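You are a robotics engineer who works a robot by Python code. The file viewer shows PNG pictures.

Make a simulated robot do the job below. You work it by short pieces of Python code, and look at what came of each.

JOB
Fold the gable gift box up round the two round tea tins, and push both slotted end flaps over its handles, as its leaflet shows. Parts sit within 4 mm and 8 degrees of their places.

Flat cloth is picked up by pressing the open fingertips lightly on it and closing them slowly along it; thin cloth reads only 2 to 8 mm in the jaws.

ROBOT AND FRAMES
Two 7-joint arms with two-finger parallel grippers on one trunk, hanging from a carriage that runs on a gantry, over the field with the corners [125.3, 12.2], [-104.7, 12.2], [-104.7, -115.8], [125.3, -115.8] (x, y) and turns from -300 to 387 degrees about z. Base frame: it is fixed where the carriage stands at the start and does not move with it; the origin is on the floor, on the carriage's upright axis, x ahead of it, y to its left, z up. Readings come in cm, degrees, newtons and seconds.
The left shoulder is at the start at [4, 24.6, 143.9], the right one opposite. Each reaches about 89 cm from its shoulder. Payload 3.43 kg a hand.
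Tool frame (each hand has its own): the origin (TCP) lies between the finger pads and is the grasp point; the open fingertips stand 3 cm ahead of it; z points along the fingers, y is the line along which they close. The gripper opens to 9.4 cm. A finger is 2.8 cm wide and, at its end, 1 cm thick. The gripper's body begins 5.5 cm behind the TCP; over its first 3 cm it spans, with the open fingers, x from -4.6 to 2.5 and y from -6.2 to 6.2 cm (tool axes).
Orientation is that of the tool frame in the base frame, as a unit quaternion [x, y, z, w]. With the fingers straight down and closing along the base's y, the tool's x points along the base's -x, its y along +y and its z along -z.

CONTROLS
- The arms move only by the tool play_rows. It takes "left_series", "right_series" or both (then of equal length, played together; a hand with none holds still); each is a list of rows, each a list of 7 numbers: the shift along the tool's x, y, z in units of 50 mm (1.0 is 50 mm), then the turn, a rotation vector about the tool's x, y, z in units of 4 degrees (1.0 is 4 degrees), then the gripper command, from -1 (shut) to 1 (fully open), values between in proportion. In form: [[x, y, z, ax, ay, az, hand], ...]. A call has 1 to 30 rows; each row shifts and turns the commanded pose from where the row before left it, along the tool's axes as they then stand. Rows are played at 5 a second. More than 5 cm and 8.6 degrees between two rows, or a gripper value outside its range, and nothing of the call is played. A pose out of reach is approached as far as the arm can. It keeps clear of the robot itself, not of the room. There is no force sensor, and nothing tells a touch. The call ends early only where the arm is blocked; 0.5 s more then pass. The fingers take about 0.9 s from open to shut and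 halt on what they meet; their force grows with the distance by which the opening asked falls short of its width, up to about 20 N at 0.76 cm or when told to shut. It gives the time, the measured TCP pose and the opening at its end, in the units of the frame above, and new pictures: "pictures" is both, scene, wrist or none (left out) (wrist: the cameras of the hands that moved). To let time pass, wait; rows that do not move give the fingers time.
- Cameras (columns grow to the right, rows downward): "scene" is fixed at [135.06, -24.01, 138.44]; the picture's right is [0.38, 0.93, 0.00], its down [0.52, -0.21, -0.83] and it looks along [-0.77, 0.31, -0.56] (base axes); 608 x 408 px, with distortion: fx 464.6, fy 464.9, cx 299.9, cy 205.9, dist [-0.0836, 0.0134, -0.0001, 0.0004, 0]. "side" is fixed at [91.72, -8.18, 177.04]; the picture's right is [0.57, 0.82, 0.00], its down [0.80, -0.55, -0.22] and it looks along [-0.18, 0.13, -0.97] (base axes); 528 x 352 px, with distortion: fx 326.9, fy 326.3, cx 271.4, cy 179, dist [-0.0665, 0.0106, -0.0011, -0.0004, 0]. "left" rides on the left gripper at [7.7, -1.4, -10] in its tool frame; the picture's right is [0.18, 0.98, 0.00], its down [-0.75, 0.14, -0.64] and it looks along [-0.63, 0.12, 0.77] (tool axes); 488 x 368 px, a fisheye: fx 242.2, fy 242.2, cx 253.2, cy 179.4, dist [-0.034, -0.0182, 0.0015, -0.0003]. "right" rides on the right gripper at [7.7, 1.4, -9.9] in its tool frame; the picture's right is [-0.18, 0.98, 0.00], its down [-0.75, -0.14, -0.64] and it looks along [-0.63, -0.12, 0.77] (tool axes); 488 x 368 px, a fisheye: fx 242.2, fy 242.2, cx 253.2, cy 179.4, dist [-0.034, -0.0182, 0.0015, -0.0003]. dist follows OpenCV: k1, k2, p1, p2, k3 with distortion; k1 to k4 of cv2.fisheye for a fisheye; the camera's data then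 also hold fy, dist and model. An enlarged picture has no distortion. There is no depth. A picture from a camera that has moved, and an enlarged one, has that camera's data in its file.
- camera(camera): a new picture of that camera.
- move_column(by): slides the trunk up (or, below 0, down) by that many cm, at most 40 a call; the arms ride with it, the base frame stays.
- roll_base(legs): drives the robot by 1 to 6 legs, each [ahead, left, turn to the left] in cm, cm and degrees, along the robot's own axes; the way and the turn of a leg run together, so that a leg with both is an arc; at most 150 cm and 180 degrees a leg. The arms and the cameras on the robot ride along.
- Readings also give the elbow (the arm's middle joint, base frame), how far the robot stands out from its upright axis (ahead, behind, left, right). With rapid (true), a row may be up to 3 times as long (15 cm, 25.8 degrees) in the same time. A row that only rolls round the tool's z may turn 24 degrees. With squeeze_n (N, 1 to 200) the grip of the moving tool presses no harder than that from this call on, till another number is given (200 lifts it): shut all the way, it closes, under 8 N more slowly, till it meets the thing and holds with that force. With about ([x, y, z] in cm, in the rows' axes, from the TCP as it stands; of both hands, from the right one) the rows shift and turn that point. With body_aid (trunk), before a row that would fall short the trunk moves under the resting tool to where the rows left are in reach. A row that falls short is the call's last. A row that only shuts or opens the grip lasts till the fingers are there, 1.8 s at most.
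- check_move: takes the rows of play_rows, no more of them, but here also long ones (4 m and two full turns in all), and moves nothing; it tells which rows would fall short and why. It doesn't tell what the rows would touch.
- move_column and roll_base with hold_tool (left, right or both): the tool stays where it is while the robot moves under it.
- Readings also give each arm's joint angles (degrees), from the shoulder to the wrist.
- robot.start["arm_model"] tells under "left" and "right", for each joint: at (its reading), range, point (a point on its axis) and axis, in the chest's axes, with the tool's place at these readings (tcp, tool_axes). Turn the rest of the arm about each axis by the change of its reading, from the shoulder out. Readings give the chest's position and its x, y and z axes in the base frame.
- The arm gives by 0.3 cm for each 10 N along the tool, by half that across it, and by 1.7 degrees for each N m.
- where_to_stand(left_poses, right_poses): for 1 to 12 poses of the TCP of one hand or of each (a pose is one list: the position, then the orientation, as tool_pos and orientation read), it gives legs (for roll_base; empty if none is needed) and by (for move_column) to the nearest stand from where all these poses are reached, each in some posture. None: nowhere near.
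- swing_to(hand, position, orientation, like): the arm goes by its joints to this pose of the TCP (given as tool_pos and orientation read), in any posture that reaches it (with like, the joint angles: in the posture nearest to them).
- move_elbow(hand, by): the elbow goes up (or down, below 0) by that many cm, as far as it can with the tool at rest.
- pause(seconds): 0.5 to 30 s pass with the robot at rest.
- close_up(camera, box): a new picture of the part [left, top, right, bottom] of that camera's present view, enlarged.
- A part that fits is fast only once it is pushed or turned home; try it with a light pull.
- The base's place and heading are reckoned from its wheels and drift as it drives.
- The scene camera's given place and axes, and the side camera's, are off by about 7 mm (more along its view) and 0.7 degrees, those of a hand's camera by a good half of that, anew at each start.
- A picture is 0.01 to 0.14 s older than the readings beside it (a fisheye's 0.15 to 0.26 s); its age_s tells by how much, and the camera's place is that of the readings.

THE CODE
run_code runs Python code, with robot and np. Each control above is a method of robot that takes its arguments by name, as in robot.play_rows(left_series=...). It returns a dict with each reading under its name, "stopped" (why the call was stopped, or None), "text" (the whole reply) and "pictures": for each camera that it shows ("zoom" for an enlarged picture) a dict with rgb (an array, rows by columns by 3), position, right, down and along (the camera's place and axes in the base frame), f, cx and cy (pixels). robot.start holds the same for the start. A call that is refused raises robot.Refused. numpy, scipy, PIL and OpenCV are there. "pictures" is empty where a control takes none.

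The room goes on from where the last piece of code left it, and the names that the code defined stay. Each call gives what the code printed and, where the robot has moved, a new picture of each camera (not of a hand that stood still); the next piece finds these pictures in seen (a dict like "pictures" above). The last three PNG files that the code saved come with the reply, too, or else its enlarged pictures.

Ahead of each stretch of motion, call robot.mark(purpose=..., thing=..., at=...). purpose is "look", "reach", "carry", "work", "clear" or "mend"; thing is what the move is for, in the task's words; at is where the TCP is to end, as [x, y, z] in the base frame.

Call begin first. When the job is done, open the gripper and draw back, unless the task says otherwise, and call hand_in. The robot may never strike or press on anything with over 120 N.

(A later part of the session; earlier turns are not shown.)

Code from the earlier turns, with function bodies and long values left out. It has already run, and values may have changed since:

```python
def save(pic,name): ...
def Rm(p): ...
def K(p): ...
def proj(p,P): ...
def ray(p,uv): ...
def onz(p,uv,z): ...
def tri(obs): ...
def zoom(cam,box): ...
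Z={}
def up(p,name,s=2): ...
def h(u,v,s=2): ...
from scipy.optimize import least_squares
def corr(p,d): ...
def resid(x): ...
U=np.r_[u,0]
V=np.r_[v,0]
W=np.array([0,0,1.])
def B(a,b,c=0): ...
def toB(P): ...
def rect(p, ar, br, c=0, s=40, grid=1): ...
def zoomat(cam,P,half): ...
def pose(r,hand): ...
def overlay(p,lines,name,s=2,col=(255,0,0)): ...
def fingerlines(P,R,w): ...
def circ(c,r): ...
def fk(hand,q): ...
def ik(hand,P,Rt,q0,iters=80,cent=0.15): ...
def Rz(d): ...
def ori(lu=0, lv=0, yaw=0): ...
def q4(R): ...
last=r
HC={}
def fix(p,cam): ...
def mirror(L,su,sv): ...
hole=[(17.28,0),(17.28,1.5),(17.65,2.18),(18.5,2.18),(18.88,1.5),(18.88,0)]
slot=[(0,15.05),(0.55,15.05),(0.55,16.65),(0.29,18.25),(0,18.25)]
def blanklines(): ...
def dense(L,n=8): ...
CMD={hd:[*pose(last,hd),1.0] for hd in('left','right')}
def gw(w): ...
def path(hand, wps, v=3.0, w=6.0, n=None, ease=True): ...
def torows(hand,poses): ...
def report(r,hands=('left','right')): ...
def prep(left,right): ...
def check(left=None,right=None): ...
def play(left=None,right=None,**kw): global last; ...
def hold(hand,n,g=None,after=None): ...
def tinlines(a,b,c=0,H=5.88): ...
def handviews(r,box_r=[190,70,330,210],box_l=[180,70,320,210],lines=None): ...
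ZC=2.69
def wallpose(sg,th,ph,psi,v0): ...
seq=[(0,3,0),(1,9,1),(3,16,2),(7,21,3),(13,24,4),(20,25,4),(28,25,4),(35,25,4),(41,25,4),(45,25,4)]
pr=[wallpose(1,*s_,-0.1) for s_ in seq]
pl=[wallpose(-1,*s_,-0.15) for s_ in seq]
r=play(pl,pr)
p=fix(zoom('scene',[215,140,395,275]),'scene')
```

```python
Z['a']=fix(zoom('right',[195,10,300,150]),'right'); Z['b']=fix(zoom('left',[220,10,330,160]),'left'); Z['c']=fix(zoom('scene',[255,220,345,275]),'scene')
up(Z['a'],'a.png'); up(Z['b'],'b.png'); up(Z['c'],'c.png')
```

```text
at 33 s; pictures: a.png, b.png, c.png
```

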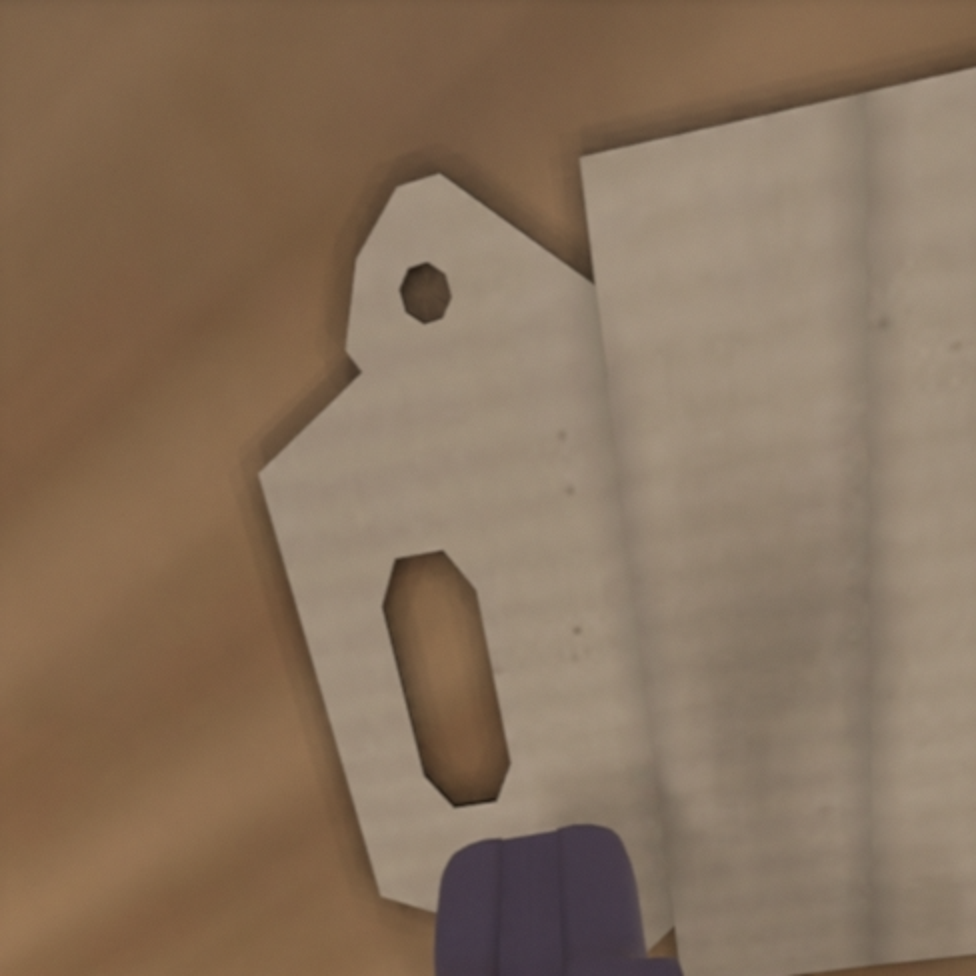

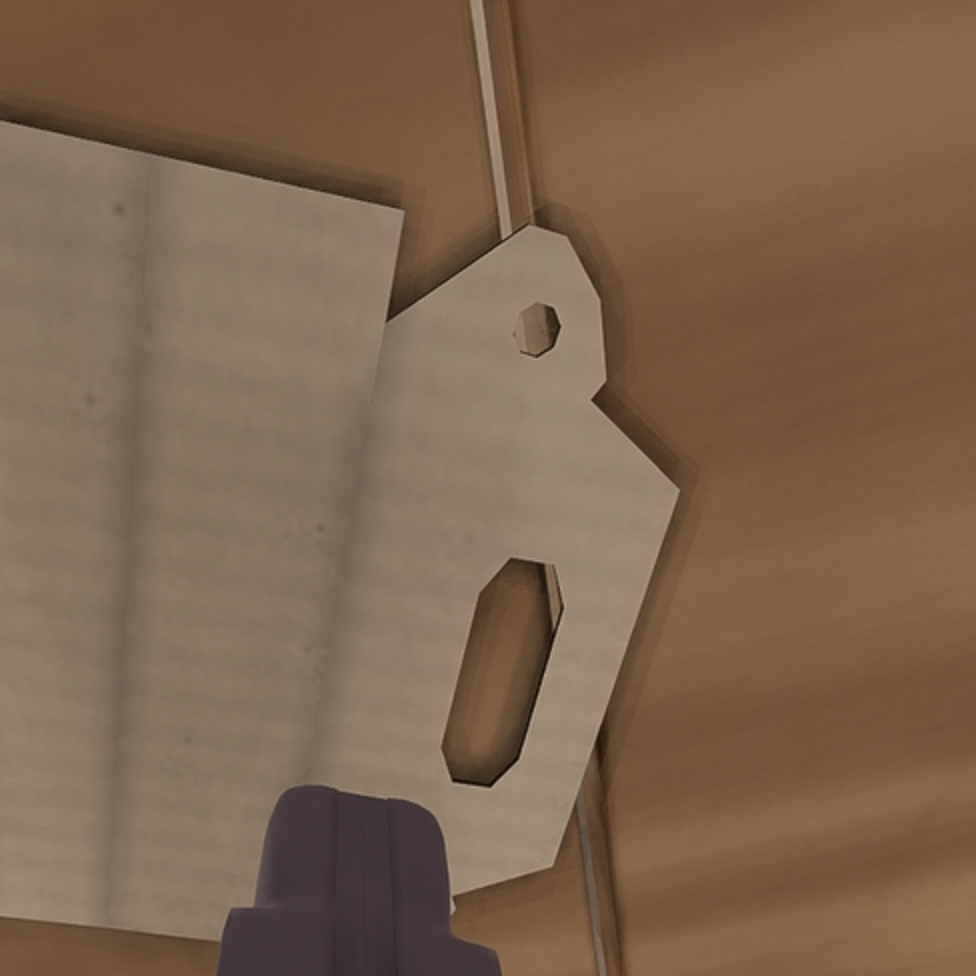

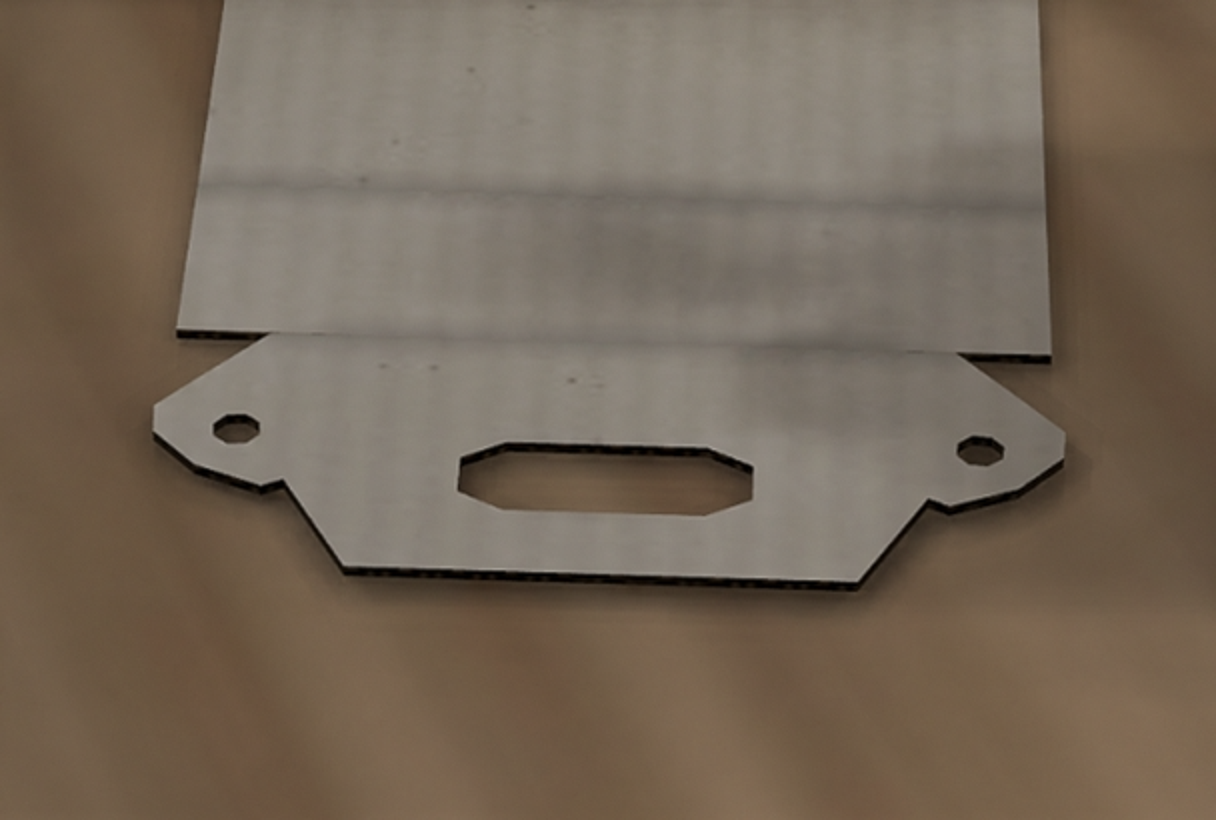

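```python
Z['d']=fix(zoom('right',[370,15,470,140]),'right'); Z['e']=fix(zoom('left',[50,10,160,150]),'left'); Z['f']=fix(zoom('scene',[262,170,342,225]),'scene')
up(Z['d'],'a.png'); up(Z['e'],'b.png'); up(Z['f'],'c.png')
```

```text
at 33 s; pictures: a.png, b.png, c.png
```

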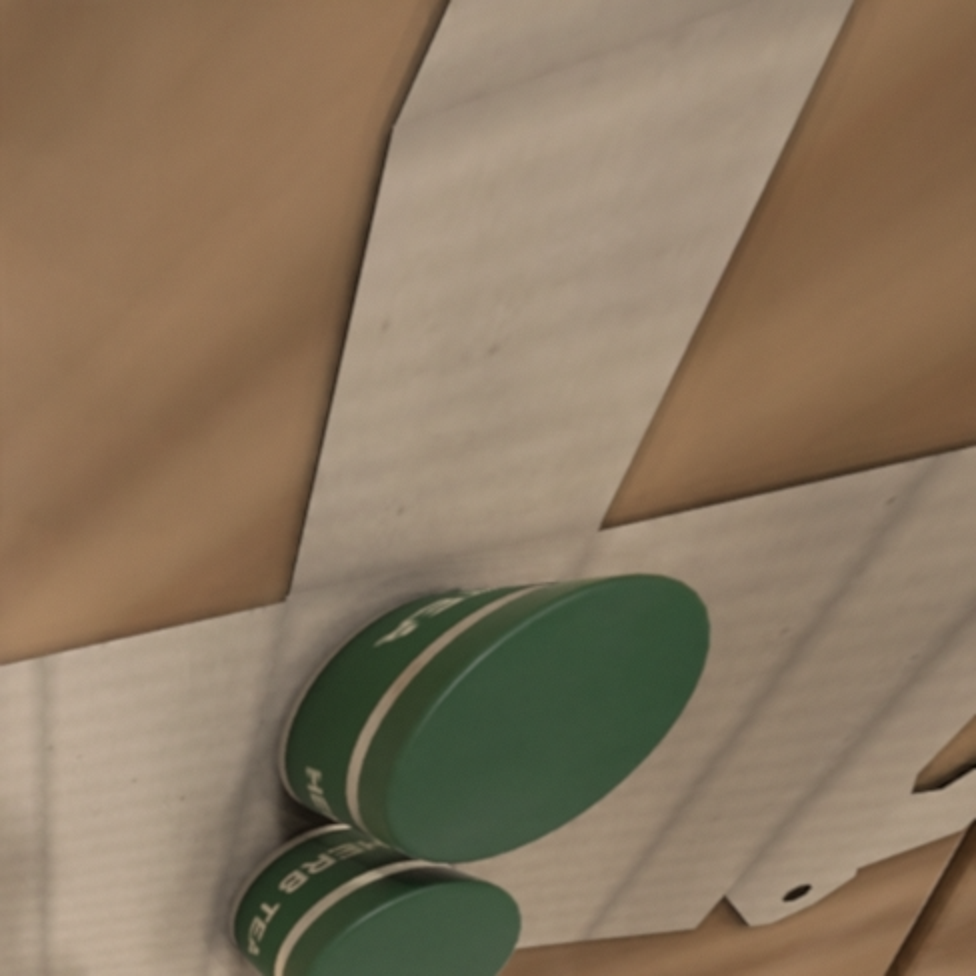

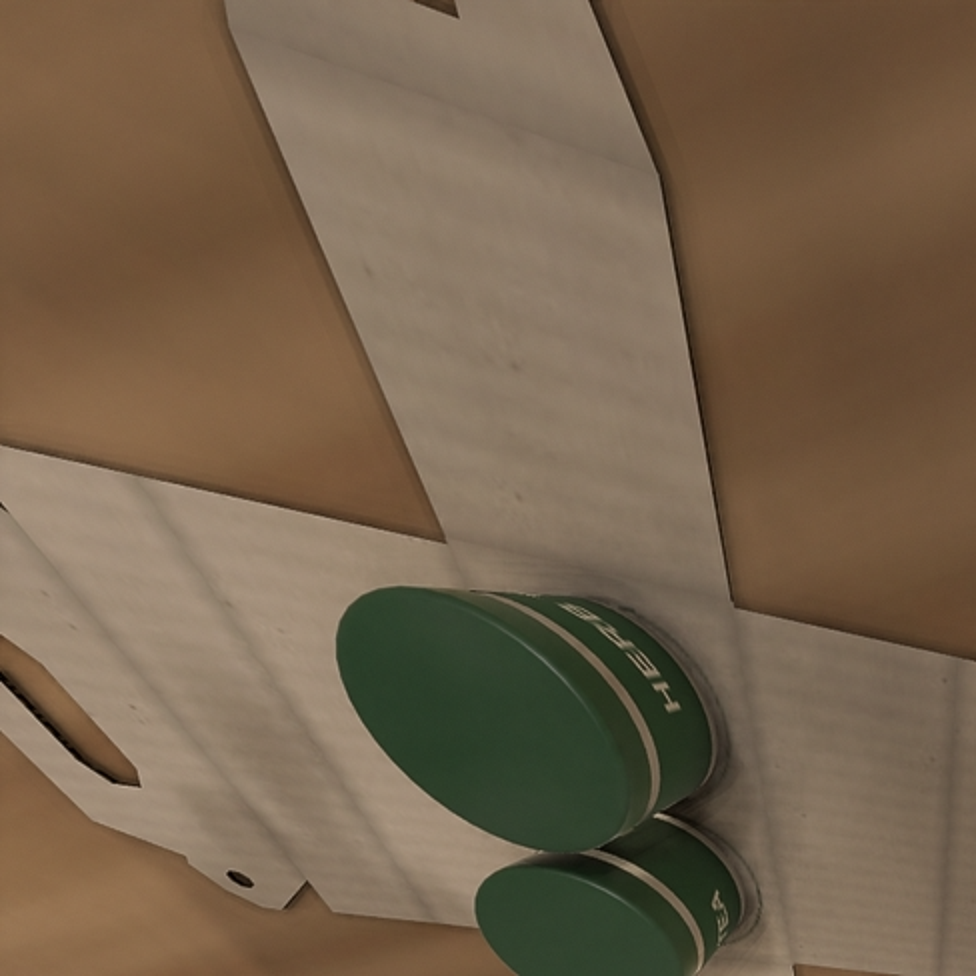

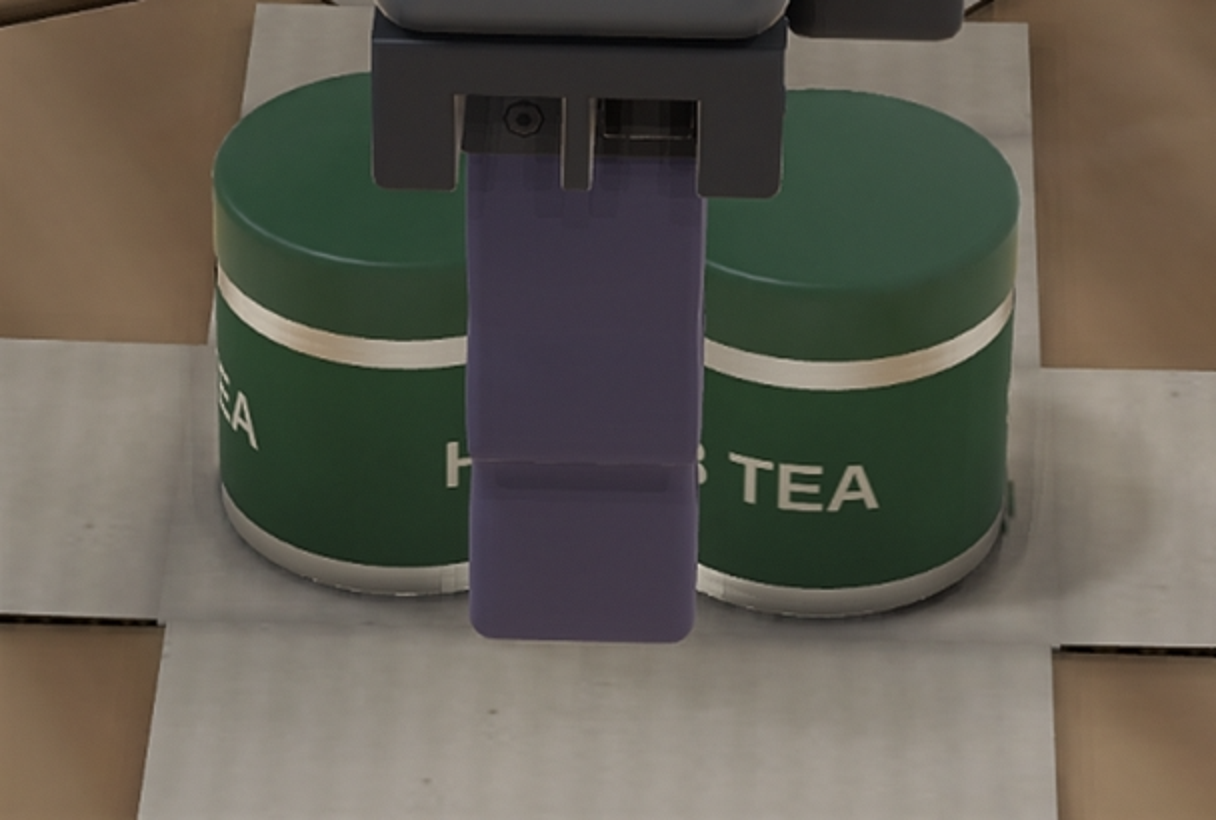

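```python
HW,HR,HH,EW,EG=3.88,11.04,14.76,6.85,14.1
PN=['du','dv','yaw','dz','W+','R+','H+','W-','R-','H-','E+','G+','E-','G-']
MS=dict.fromkeys(PN,0.0)
def panel(a,b):
    if abs(b)>6.95 and abs(a)<3.9: return ('G' if abs(b)>EG+1e-6 else 'E')+('+' if b>0 else '-')
    if abs(a)<=HW+1e-6: return 'F'
    return ('W' if abs(a)<=HR+1e-6 else 'R' if abs(a)<=HH+1e-6 else 'H')+('+' if a>0 else '-')
def mpt(a,b,S=None,t=0.0,pn=None):
    # blank point (a,b), t = depth below the inner face; hinges in the card's mid plane
    S=S or MS; pn=pn or panel(a,b); n=0.08-t
    if pn=='F': q=np.array([a,b,n])
    else:
        sg=1 if pn[1]=='+' else -1
        if pn[0] in 'WRH': hs=[HW,HR,HH]; ks='WRH'; d=abs(a)
        else: hs=[EW,EG]; ks='EG'; d=abs(b)
        k=ks.index(pn[0]); x=hs[0]; z=0; ang=0
        for i in range(k+1):
            ang+=np.radians(S[ks[i]+pn[1]]); L=(hs[i+1] if i<k else d)-hs[i]
            x+=L*np.cos(ang); z+=L*np.sin(ang)
        x-=n*np.sin(ang); z+=n*np.cos(ang)
        q=np.array([sg*x,b,z]) if pn[0] in 'WRH' else np.array([a,sg*x,z])
    q=Rz(S['yaw'])@q
    return B(q[0]+S['du'],q[1]+S['dv'],q[2]-0.08+S['dz'])
def modellines(S=None,t=0.0,only=None):
    out=[]
    hd=[(14.76,5.25),(16.65,6.88),(17.25,6.88),(18.05,6.15),(18.47,5.1),(18.32,4.8),(20.25,3.75),(20.25,0)]
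    for s1,c in((1,'+'),(-1,'-')):
        for s2 in(-1,1):
            for pn,L in(('W',[(HW,0),(HW,6.7),(HR,6.7),(HR,0)]),('R',[(HR,6.7),(HH,6.7),(HH,0)]),('H',hd),('H',hole)):
                if only is None or pn+c in only: out.append(np.array([mpt(s1*a,s2*b,S,t,pn+c) for a,b in L]))
            for pn,L in(('E',[(0,EW),(3.85,EW),(3.85,EG),(0,EG)]),('G',[(3.85,EG),(1.62,19.05),(0.9,19.65),(0,19.65)]),('G',slot)):
                if only is None or pn+c in only: out.append(np.array([mpt(s2*a,s1*b,S,t,pn+c) for a,b in L]))
    return out
def fit(obs,free,sig=None,update=True):
    # obs: (picture,(col,row) in the 2x picture,(a,b[,t[,panel]]))
    x0=np.array([MS[k] for k in free])
    def f(x):
        S=dict(MS); S.update(zip(free,x)); r=[]
        for p,uv,ab in obs:
            X=mpt(ab[0],ab[1],S,*ab[2:]); d=ray(p,h(*uv))[0]; e=X-p['position']; r+=list((e-d*(e@d))/0.08)
        return np.r_[r,(x-x0)/np.array([1.0 if k in('du','dv') else 0.1 if k=='dz' else 60 for k in free])]
    s=least_squares(f,x0); sd=np.sqrt(np.diag(np.linalg.inv(s.jac.T@s.jac)))
    if update: MS.update(zip(free,map(float,s.x)))
    print({k:(round(float(a),2),round(float(b),2)) for k,a,b in zip(free,s.x,sd)}); print('res',np.linalg.norm(s.fun[:3*len(obs)].reshape(-1,3),axis=1)*0.08)
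obs=[(Z['a'],(580,157),(14.73,-6.68)),(Z['a'],(426,292),(17.15,-5.57)),(Z['a'],(259,473),(20.25,-3.75)),(Z['a'],(381,896),(20.25,3.75)),
(Z['c'],(177,329),(14.73,-6.68)),(Z['c'],(1051,355),(14.73,6.68)),(Z['c'],(236,428),(17.15,-5.57)),(Z['c'],(980,451),(17.15,5.57)),(Z['c'],(344,567),(20.25,-3.75)),(Z['c'],(859,582),(20.25,3.75)),
(Z['b'],(404,211),(-14.73,-6.68)),(Z['b'],(537,329),(-17.15,-5.57)),(Z['b'],(680,490),(-20.25,-3.75)),(Z['b'],(554,866),(-20.25,3.75)),
(Z['f'],(256,3),(-14.73,-6.68)),(Z['f'],(1028,24),(-14.73,6.68)),(Z['f'],(1041,367),(-3.87,6.72)),(Z['f'],(208,345),(-3.87,-6.72)),(Z['f'],(163,621),(3.87,-6.72)),(Z['f'],(1054,646),(3.87,6.72)),
(Z['d'],(286,601),(3.87,-6.72)),(Z['d'],(598,530),(-3.87,-6.72)),(Z['e'],(446,543),(3.87,-6.72)),(Z['e'],(734,606),(-3.87,-6.72)),
(Z['d'],(797,892),(-17.15,5.57)),(Z['e'],(240,879),(17.15,5.57)),(Z['d'],(695,929),(-14.73,6.68)),(Z['e'],(331,911),(14.73,6.68))]
fit(obs,['du','dv','yaw','dz','W+','R+','H+','W-','R-','H-'])
for ab in((14.73,0),(20.25,0),(-14.73,0),(-20.25,0)): print(toB(mpt(*ab)))
```

```text
{'du': (-0.69, 0.03), 'dv': (-0.07, 0.02), 'yaw': (0.06, 0.06), 'dz': (0.04, 0.04), 'W+': (0.25, 13.48), 'R+': (-0.64, 39.52), 'H+': (2.05, 26.06), 'W-': (-0.61, 5.65), 'R-': (3.49, 17.13), 'H-': (-4.41, 11.47)}
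res [0.13 0.11 0.1  0.08 0.13 0.11 0.13 0.1  0.12 0.1  0.1  0.11 0.03 0.02 0.14 0.16 0.1  0.19 0.11 0.13 0.09 0.1  0.11 0.12 0.1  0.2  0.05 0.22]
[14.04 -0.05  0.05]
[19.55 -0.05  0.21]
[-15.42  -0.08   0.15]
[-20.94  -0.09   0.01]
at 33 s; pictures: none, as the robot has not moved
```

```python
def chest(r=None):
    r=r or last; return np.array(r['chest position'],float), np.array(r['chest axes'],float).T
def ikw(hand,P,R,q0,dS=(0,0,0),**kw):
    S,Rc=chest(); S=S+dS[0]*U+dS[1]*V+dS[2]*W
    return ik(hand,Rc.T@(P-S),Rc.T@R,q0,**kw)
def straight(sg,th,u0=-0.62,v0=-0.1,lag=0):
    c=lambda d:np.cos(np.radians(d)); s=lambda d:np.sin(np.radians(d))
    psi=th-lag
    a=3.88+10.88*c(th)+4.8*c(psi)-2.9*s(psi); z=10.88*s(th)+4.8*s(psi)+2.9*c(psi)+(ZC-2.9)
    return B(u0+sg*a,v0,z),ori(-sg*psi)
for hand,sg in(('right',1),('left',-1),('right',-1),('left',1)):
  for dS in((0,0,0),(0,0,-10),(0,8,8)):
    q=last[hand+'_joint angles']; print(hand,sg,dS)
    for th in(0,20,40,60,80,95):
        q,e,m=ikw(hand,*straight(sg,th),q,dS); print('   ',th,np.round(q),round(e,1),round(m))
```

```text
right 1 (0, 0, 0)
    0 [ 35.  28. -70.  71. -60. -38. 112.] 0.0 24
    20 [ 53.  16. -93.  68. -81. -40. 147.] 0.0 3
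    40 [  68.  -12. -132.   55.  -84.   -8.  168.] 1.9 0
    60 [  81.  -23. -147.   40.  -69.   64.  172.] 23.4 0
    80 [ 100.  -23. -147.   47.  -51.   79.  172.] 38.9 0
    95 [ 110.  -23. -147.   49.  -40.   85.  172.] 49.9 0
right 1 (0, 0, -10)
    0 [ 54.  36. -87.  90. -70. -28. 138.] 0.0 14
    20 [  78.   16. -116.   90.  -81.  -17.  168.] 0.0 3
    40 [  87.  -10. -134.   80.  -84.    5.  172.] 2.8 0
    60 [  78.  -23. -147.   49.  -84.   18.  166.] 12.0 0
    80 [ 117.  -23. -147.   63.  -55.   79.  172.] 33.7 0
    95 [ 129.  -23. -147.   66.  -43.   85.  172.] 45.3 0
right 1 (0, 8, 8)
    0 [ 22.  28. -68.  68. -43. -41.  99.] 0.0 41
    20 [ 11.  18. -48.  75. -44. -81.  87.] 0.0 34
    40 [  15.   10.  -60.   71.  -21. -105.   74.] 0.0 10
    60 [  24.   -5.  -75.   50.   -5. -115.   68.] 1.4 0
    80 [  28.  -23.  -86.    2.    0. -115.   64.] 14.2 0
    95 [ 25. -23. -94.   2.  -0. -98.  63.] 20.6 0
left -1 (0, 0, 0)
    0 [  5.  11. -12.  76. -46. -73.  57.] 0.0 34
    20 [  8.  13. -30.  83. -30. -95.  58.] 0.0 20
    40 [  21.   12.  -55.   79.   -7. -112.   54.] 0.0 3
    60 [  32.    1.  -72.   61.   -1. -115.   55.] 5.6 0
    80 [  38.  -23.  -83.    3.    0. -115.   55.] 11.0 0
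    95 [  37.  -14.  -92.   39.    0. -115.   53.] 9.8 0
left -1 (0, 0, -10)
    0 [ -3.  -2.   1.  98. -26. -95.  25.] 0.0 20
    20 [   7.   15.  -31.  102.   -4. -110.   33.] 0.0 5
    40 [  23.   16.  -55.   96.    0. -115.   44.] 6.6 0
    60 [  35.    5.  -70.   81.   -0. -115.   49.] 14.7 0
    80 [  41.  -12.  -82.   54.   -2. -115.   51.] 17.6 0
    95 [  46.  -23.  -75.    2.  -25. -115.   74.] 18.4 0
left -1 (0, 8, 8)
    0 [  1.  20. -30.  72. -33. -58.  61.] 0.0 43
    20 [  5.  19. -44.  80. -25. -83.  67.] 0.0 32
    40 [  14.   13.  -61.   75.  -11. -105.   66.] 0.0 10
    60 [  23.   -1.  -75.   55.   -3. -115.   66.] 1.9 0
    80 [  26.  -13.  -85.   35.   -0. -115.   65.] 5.8 0
    95 [  27.  -16.  -92.   39.    0. -115.   63.] 7.8 0
right -1 (0, 0, 0)
    0 [ 42. -23. -38.   2.  -1. -50.  52.] 24.6 0
    20 [  71.  -23. -147.   50.  -19.   13. -172.] 2.8 0
    40 [  79.  -11. -147.   72.    9.    3. -172.] 4.9 0
    60 [  76.    1. -147.   75.   37.    7. -172.] 11.7 0
    80 [  62.    9. -147.   60.   62.   21. -172.] 8.6 0
    95 [  32.    3. -115.   14.   79.   62. -164.] 0.0 5
right -1 (0, 0, -10)
    0 [ 33. -23. -45.  37. -30. -77.  80.] 6.3 0
    20 [ 25. -17. -35.  62. -59. -70.  98.] 0.0 6
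    40 [ 34.   5. -53.  81. -63. -31. 122.] 0.0 21
    60 [ 28.  19. -51.  90. -53.  -8. 117.] 0.0 31
    80 [ 22.  26. -47.  88. -48.  18. 109.] 0.0 36
    95 [ 21.  28. -48.  78. -46.  41. 102.] 0.0 38
right -1 (0, 8, 8)
    0 [ 41. -23. -46.   2.  -1. -26.  58.] 31.9 0
    20 [  56.  -23. -147.   44.  -18.    6. -172.] 4.7 0
    40 [  67.  -13. -147.   68.   12.   -3. -172.] 10.1 0
    60 [  64.   -1. -147.   69.   42.    4. -172.] 16.6 0
    80 [  46.    6. -147.   46.   66.   21. -172.] 9.8 0
    95 [  21.   -0.  -96.    9.   56.   81. -172.] 4.3 0
left 1 (0, 0, 0)
    0 [ 42. -23. -38.   2.  -4. -51.  55.] 21.2 0
    20 [ 170.  147.  131.    2.  -84.  -10. -136.] 125.9 0
    40 [ 170.  147.  121.    2.  -84.  -10. -119.] 123.3 0
    60 [ 170.  147.  114.    2.  -84.  -10. -105.] 118.4 0
    80 [170. 147. 111.   2. -84. -10. -89.] 112.4 0
    95 [170. 147. 111.   2. -84. -10. -74.] 107.5 0
left 1 (0, 0, -10)
    0 [ 29. -23. -44.  45. -29. -80.  78.] 0.6 0
    20 [ 20. -17. -29.  68. -59. -75.  92.] 0.0 6
    40 [ 33.   9. -53.  84. -63. -30. 124.] 0.0 21
    60 [ 27.  22. -50.  93. -53.  -7. 118.] 0.0 31
    80 [ 21.  29. -46.  89. -48.  20. 109.] 0.0 36
    95 [ 20.  30. -47.  80. -46.  42. 102.] 0.0 38
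left 1 (0, 8, 8)
    0 [ 40. -23. -45.   2.  -2. -32.  59.] 27.9 0
    20 [  59.  -23. -147.   50.  -16.    3. -172.] 4.3 0
    40 [  68.  -10. -147.   71.   14.   -5. -172.] 11.1 0
    60 [  64.    1. -147.   71.   43.    4. -172.] 17.5 0
    80 [  46.    8. -147.   48.   68.   21. -172.] 10.2 0
    95 [  20.    1.  -94.    9.   59.   83. -172.] 3.9 0
at 33 s; pictures: none, as the robot has not moved
```

```python
for hand,sg in(('left',-1),('right',1)):
    ps=[(*straight(sg,0),gw(2))]+[(*straight(sg,t),-1) for t in range(5,75,5)]
    r=robot.check_move(**{hand+'_series':torows(hand,ps)}); print(hand,r['text'])
for hand,sg in(('left',-1),):
  for dS in((0,0,5),(0,0,8),(0,0,10.5),(0,5,10.5)):
    q=last[hand+'_joint angles']; print(hand,sg,dS)
    for th in(0,20,40,50,60):
        q,e,m=ikw(hand,*straight(sg,th),q,dS); print('   ',th,np.round(q),round(e,1),round(m))
```

```text
left left hand would fall short: row 10, 11, 12, 13, 14, 15 (row 10: joint 6 at its end (1 is at the shoulder); short by 0.5 cm and 2.0 degrees; no clear posture reaches the last pose from here; with body_aid the robot looks for a place from which the rows are in reach)
right right hand would fall short: row 10, 11, 12, 13, 14, 15 (row 10: the arm would meet the other arm; short by 0.6 cm and 2.0 degrees; no clear posture reaches the last pose from here; it does with the tool turned by [15.0, 16.0, 20.0] degrees about the base axes; with body_aid the robot looks for a place from which the rows are in reach)
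left -1 (0, 0, 5)
    0 [ 10.  15. -24.  64. -39. -62.  58.] 0.0 38
    20 [ 13.  14. -37.  72. -34. -85.  67.] 0.0 30
    40 [  21.    9.  -55.   68.  -17. -105.   63.] 0.0 10
    50 [  27.    4.  -65.   60.   -7. -111.   59.] 0.0 4
    60 [  31.   -5.  -72.   46.   -3. -115.   59.] 0.3 0
left -1 (0, 0, 8)
    0 [ 13.  14. -29.  55. -35. -55.  57.] 0.0 37
    20 [ 16.  14. -42.  65. -31. -79.  68.] 0.0 36
    40 [ 23.   7. -56.  59. -21. -99.  69.] 0.0 16
    50 [  27.    0.  -64.   50.  -13. -106.   66.] 0.0 9
    60 [  32.  -10.  -71.   32.   -7. -108.   64.] 0.0 7
left -1 (0, 0, 10.5)
    0 [ 16.  13. -32.  47. -31. -50.  54.] 0.0 36
    20 [ 18.  13. -46.  58. -26. -74.  66.] 0.0 36
    40 [ 25.   4. -59.  51. -21. -94.  70.] 0.0 21
    50 [ 29.  -4. -65.  40. -16. -99.  70.] 0.0 16
    60 [  32.  -16.  -74.   20.   -0. -100.   59.] 0.7 7
left -1 (0, 5, 10.5)
    0 [  8.  17. -33.  59. -31. -52.  58.] 0.0 40
    20 [ 11.  16. -47.  68. -24. -78.  67.] 0.0 37
    40 [ 19.   9. -61.  63. -14. -98.  68.] 0.0 17
    50 [  23.    2.  -68.   54.   -9. -106.   67.] 0.0 9
    60 [  27.   -8.  -74.   37.   -5. -109.   67.] 0.0 6
at 33 s; pictures: scene, side
```

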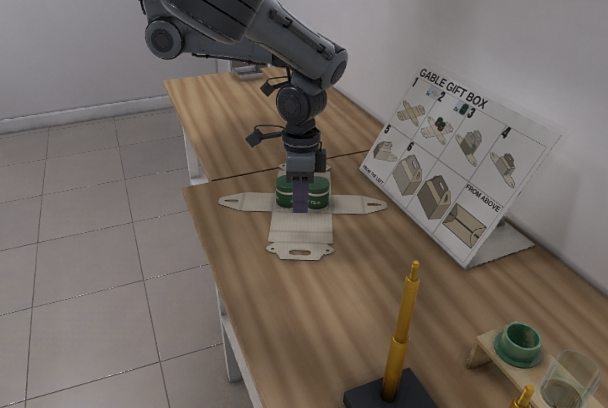

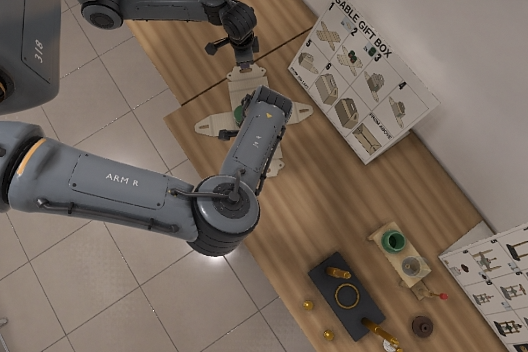

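```python
robot.mark(purpose='mend',thing='handles of the long walls',at=[float(x) for x in B(-20.2,-0.1,2.7)])
r=robot.move_column(by=7,hold_tool='both'); last=r; report(r); print(r['chest position'])
for hd in CMD: print(hd,toB(CMD[hd][0]))
```

```text
t 35.2 stopped None
left B [-14.84  -0.24  11.62] err [-0.05 -0.09  0.04] ang 0.23 w 0.0 q [5.7, 8.0, -19.2, 79.1, -40.7, -81.2, 59.0]
right B [14.97  0.04 11.59] err [0.18 0.14 0.01] ang 0.28 w 0.01 q [61.2, 20.0, -112.2, 74.5, -55.1, -20.3, 144.2]
[36.09, -25.84, 150.73]
left [-14.79  -0.15  11.58]
right [14.79 -0.1  11.58]
at 35 s; pictures: scene, side
```

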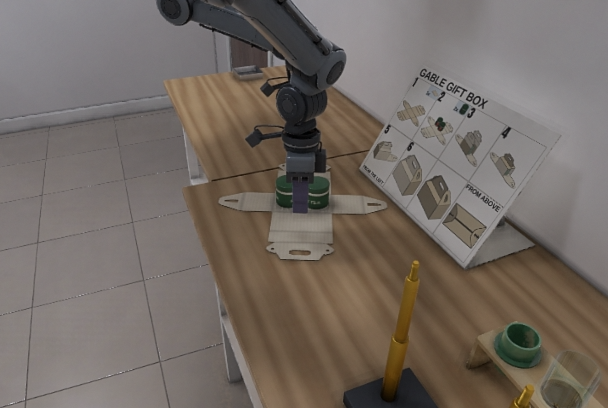

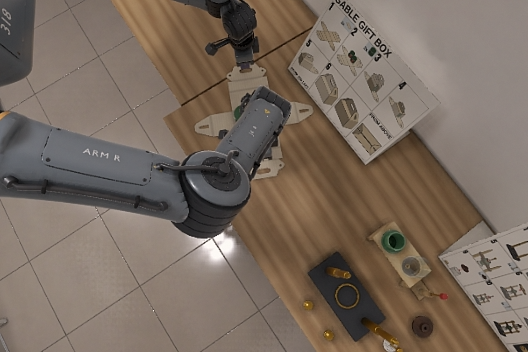

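```python
pl=path('left',[(B(-19.5,-0.15,7),ori(),gw(2.0)),(B(-20.17,-0.15,4.0),ori(),gw(2.0))],v=2.2)
pr=path('right',[(B(18.3,-0.1,8),ori(),gw(2.0)),(B(18.9,-0.15,5.5),ori(),gw(2.0))],n=len(pl))
r=play(pl,pr)
a,b=handviews(r,[200,40,340,190],[170,40,310,190],modellines()+fingerlines(*pose(r,'left'),r['left_gripper_width'])+fingerlines(*pose(r,'right'),r['right_gripper_width']))
```

```text
t 36.7 stopped None
left B [-20.24  -0.31   4.15] err [-0.07 -0.16  0.15] ang 0.23 w 1.99 q [8.4, 13.0, -21.0, 63.9, -34.7, -63.2, 51.8]
right B [18.98 -0.12  5.53] err [0.08 0.03 0.03] ang 0.29 w 2.02 q [55.4, 21.6, -114.6, 64.0, -43.3, -14.1, 133.1]
at 37 s; pictures: scene, right, left, side, a.png, b.png
```

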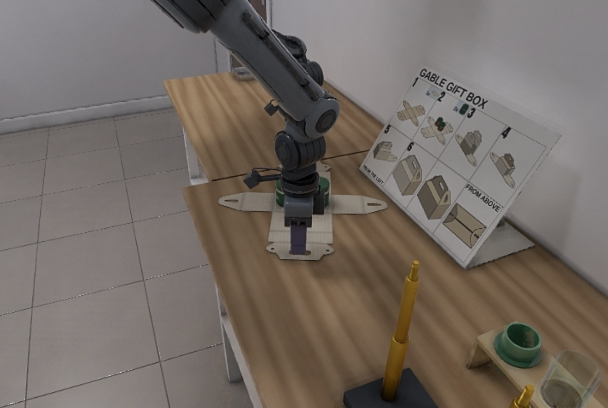

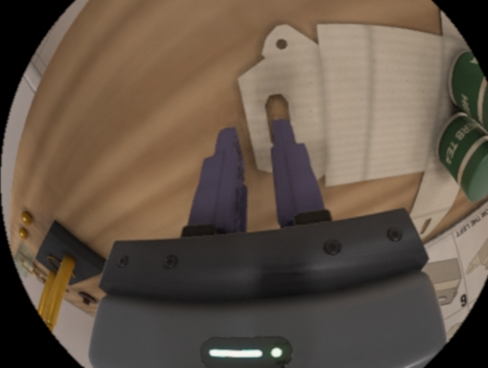

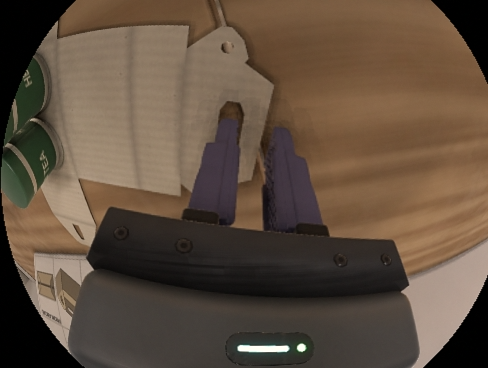

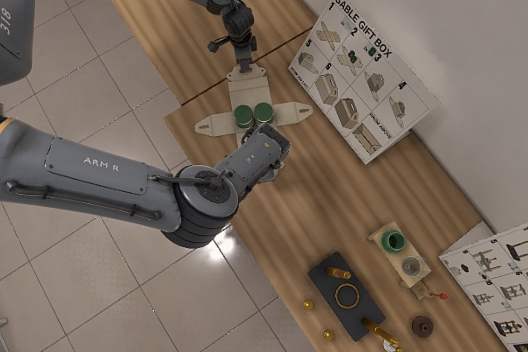

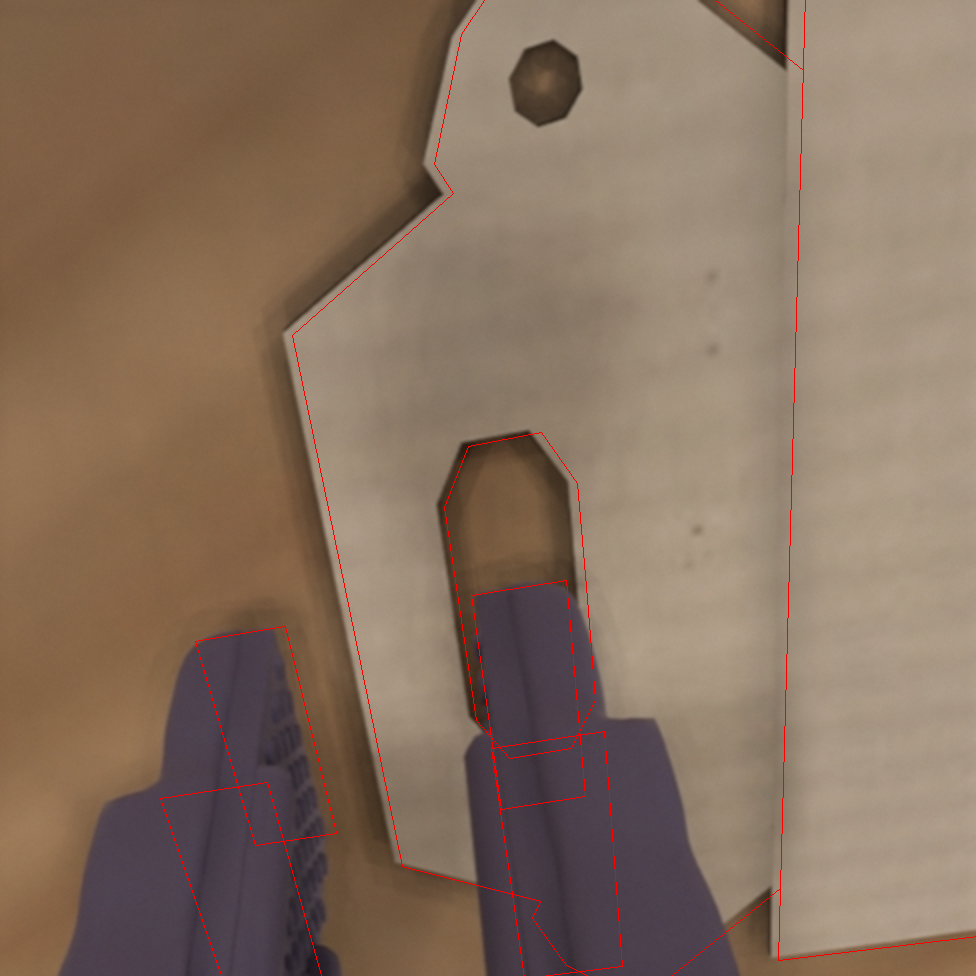

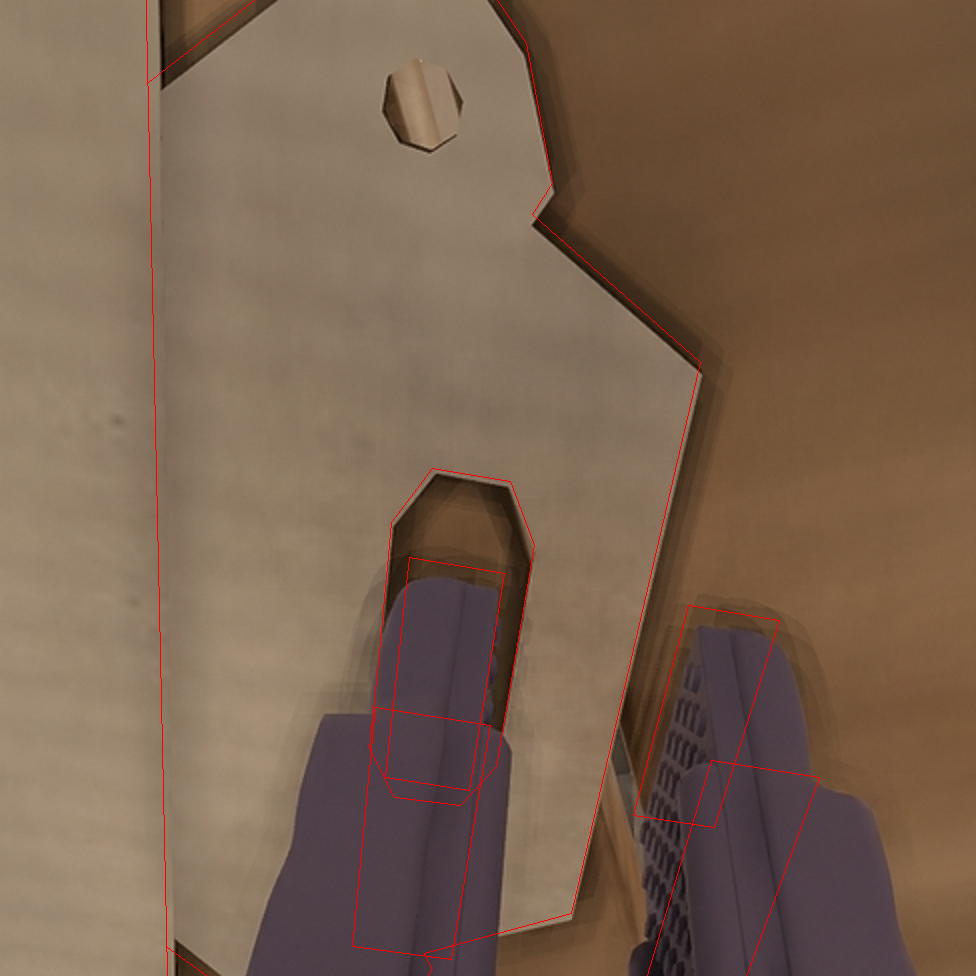

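```python
pl=path('left',[(B(-20.2,-0.05,2.45),ori(),gw(2.0))],n=4)
pl+=hold('left',1,None,pl); pl+=hold('left',3,-1,pl)
r=play(pl)
if 1.1<r['left_gripper_width']<1.5:
    robot.mark(purpose='work',thing='left long wall of the gift box',at=[float(x) for x in straight(-1,58,-0.64,-0.05)[0]])
    pl=[(*straight(-1,t,-0.64,-0.05),-1) for t in(0.5,2.5,6,10,15,20,25,29,31)]
    r=play(pl)
    a=fix(zoom('left',[40,10,300,220]),'left'); S=dict(MS); S.update({'W-':31,'R-':0,'H-':0}); overlay(a,modellines(S),'a.png')
    a=fix(zoom('right',[330,10,480,190]),'right'); overlay(a,modellines(S),'b.png')
```

```text
t 38.8 stopped None
left B [-20.09  -0.2    2.75] err [ 0.11 -0.15  0.3 ] ang 0.29 w 1.29 q [9.8, 12.6, -22.7, 59.9, -32.5, -60.4, 50.3]
t 41.1 stopped None
left B [-16.57  -0.17  10.54] err [-0.11 -0.12  0.19] ang 0.25 w 1.28 q [17.8, 11.8, -49.2, 68.2, -17.9, -93.8, 61.4]
at 41 s; pictures: scene, left, side, a.png, b.png
```

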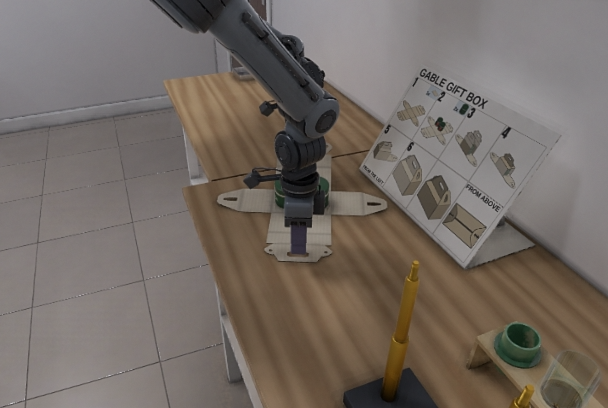

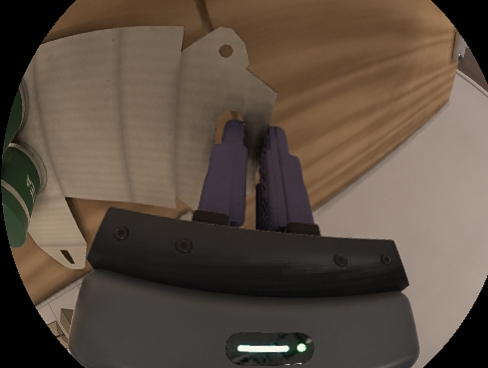

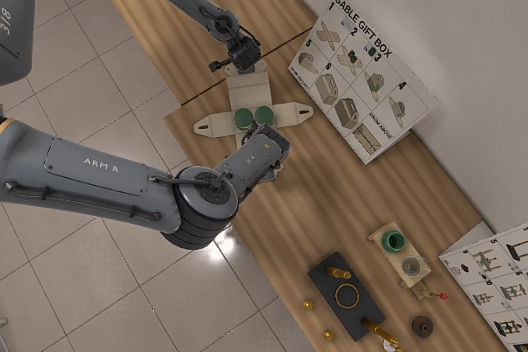

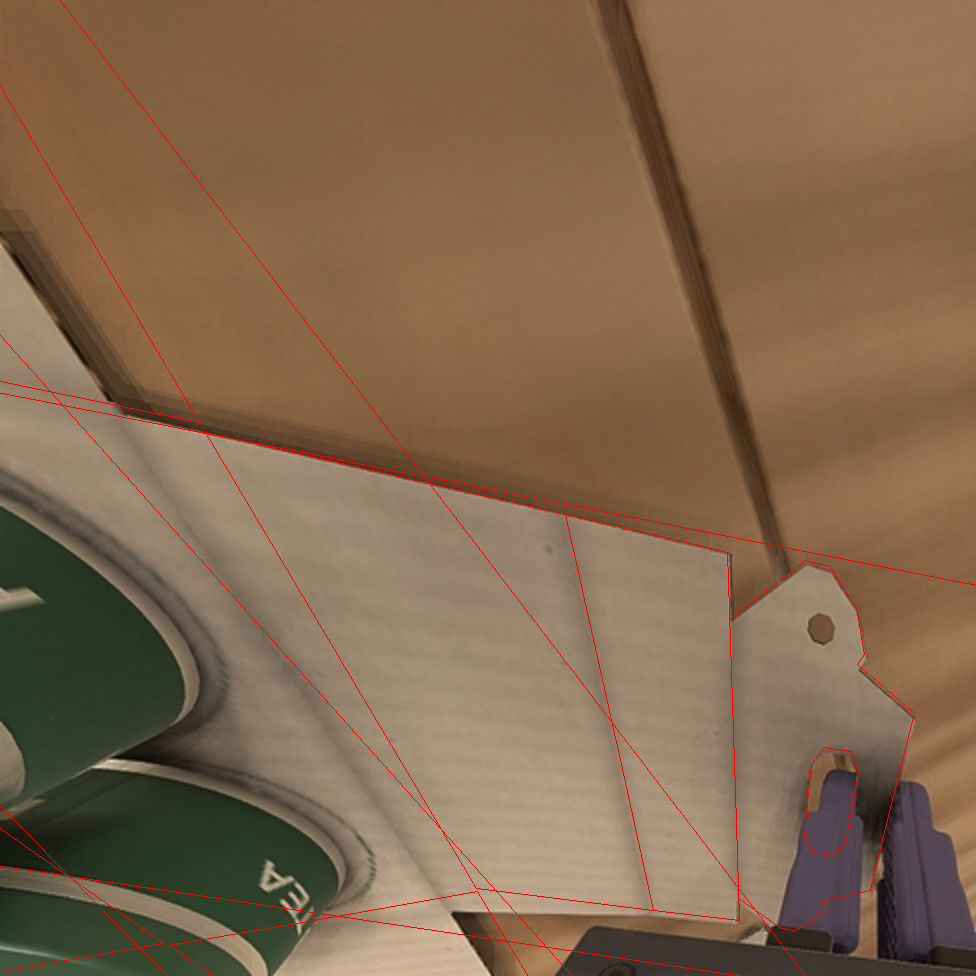

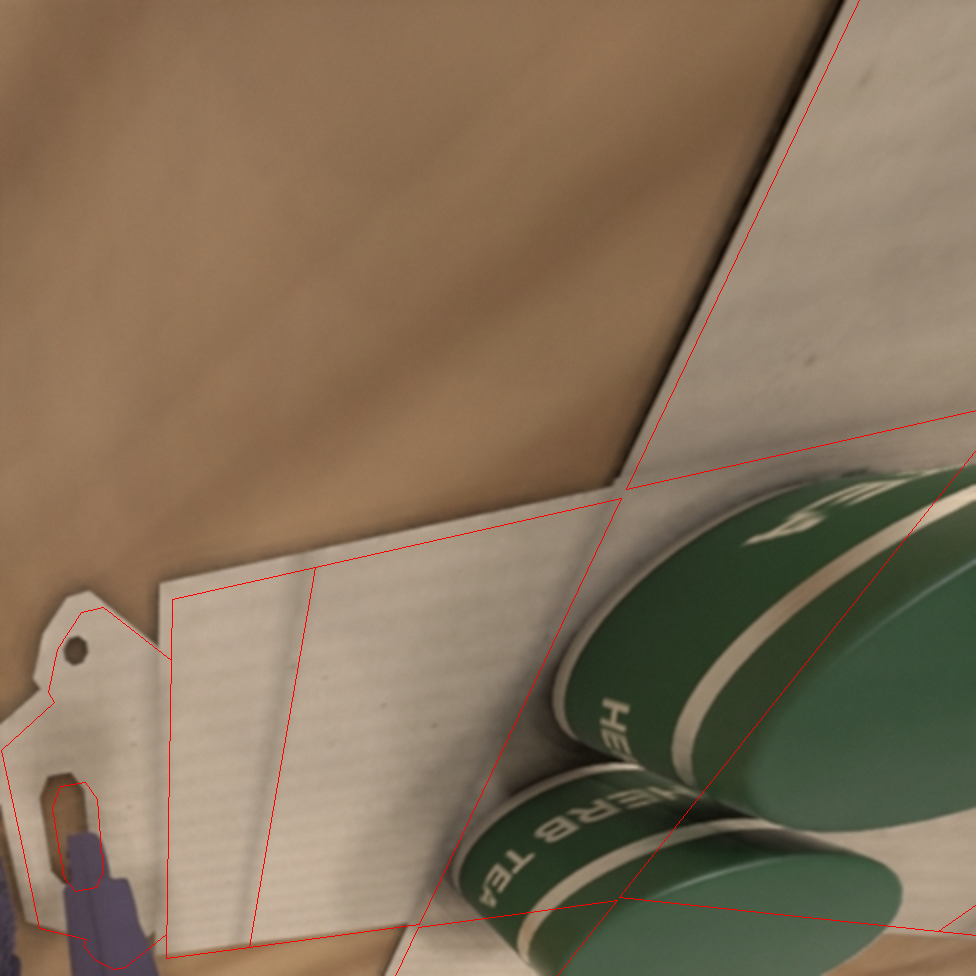

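```python
Z['a']=fix(zoom('scene',[212,170,392,270]),'scene'); up(Z['a'],'a.png')
Z['b']=fix(zoom('side',[188,60,322,160]),'side'); up(Z['b'],'b.png')
Z['c']=fix(zoom('left',[0,60,110,290]),'left'); up(Z['c'],'c.png')
```

```text
at 41 s; pictures: a.png, b.png, c.png
```

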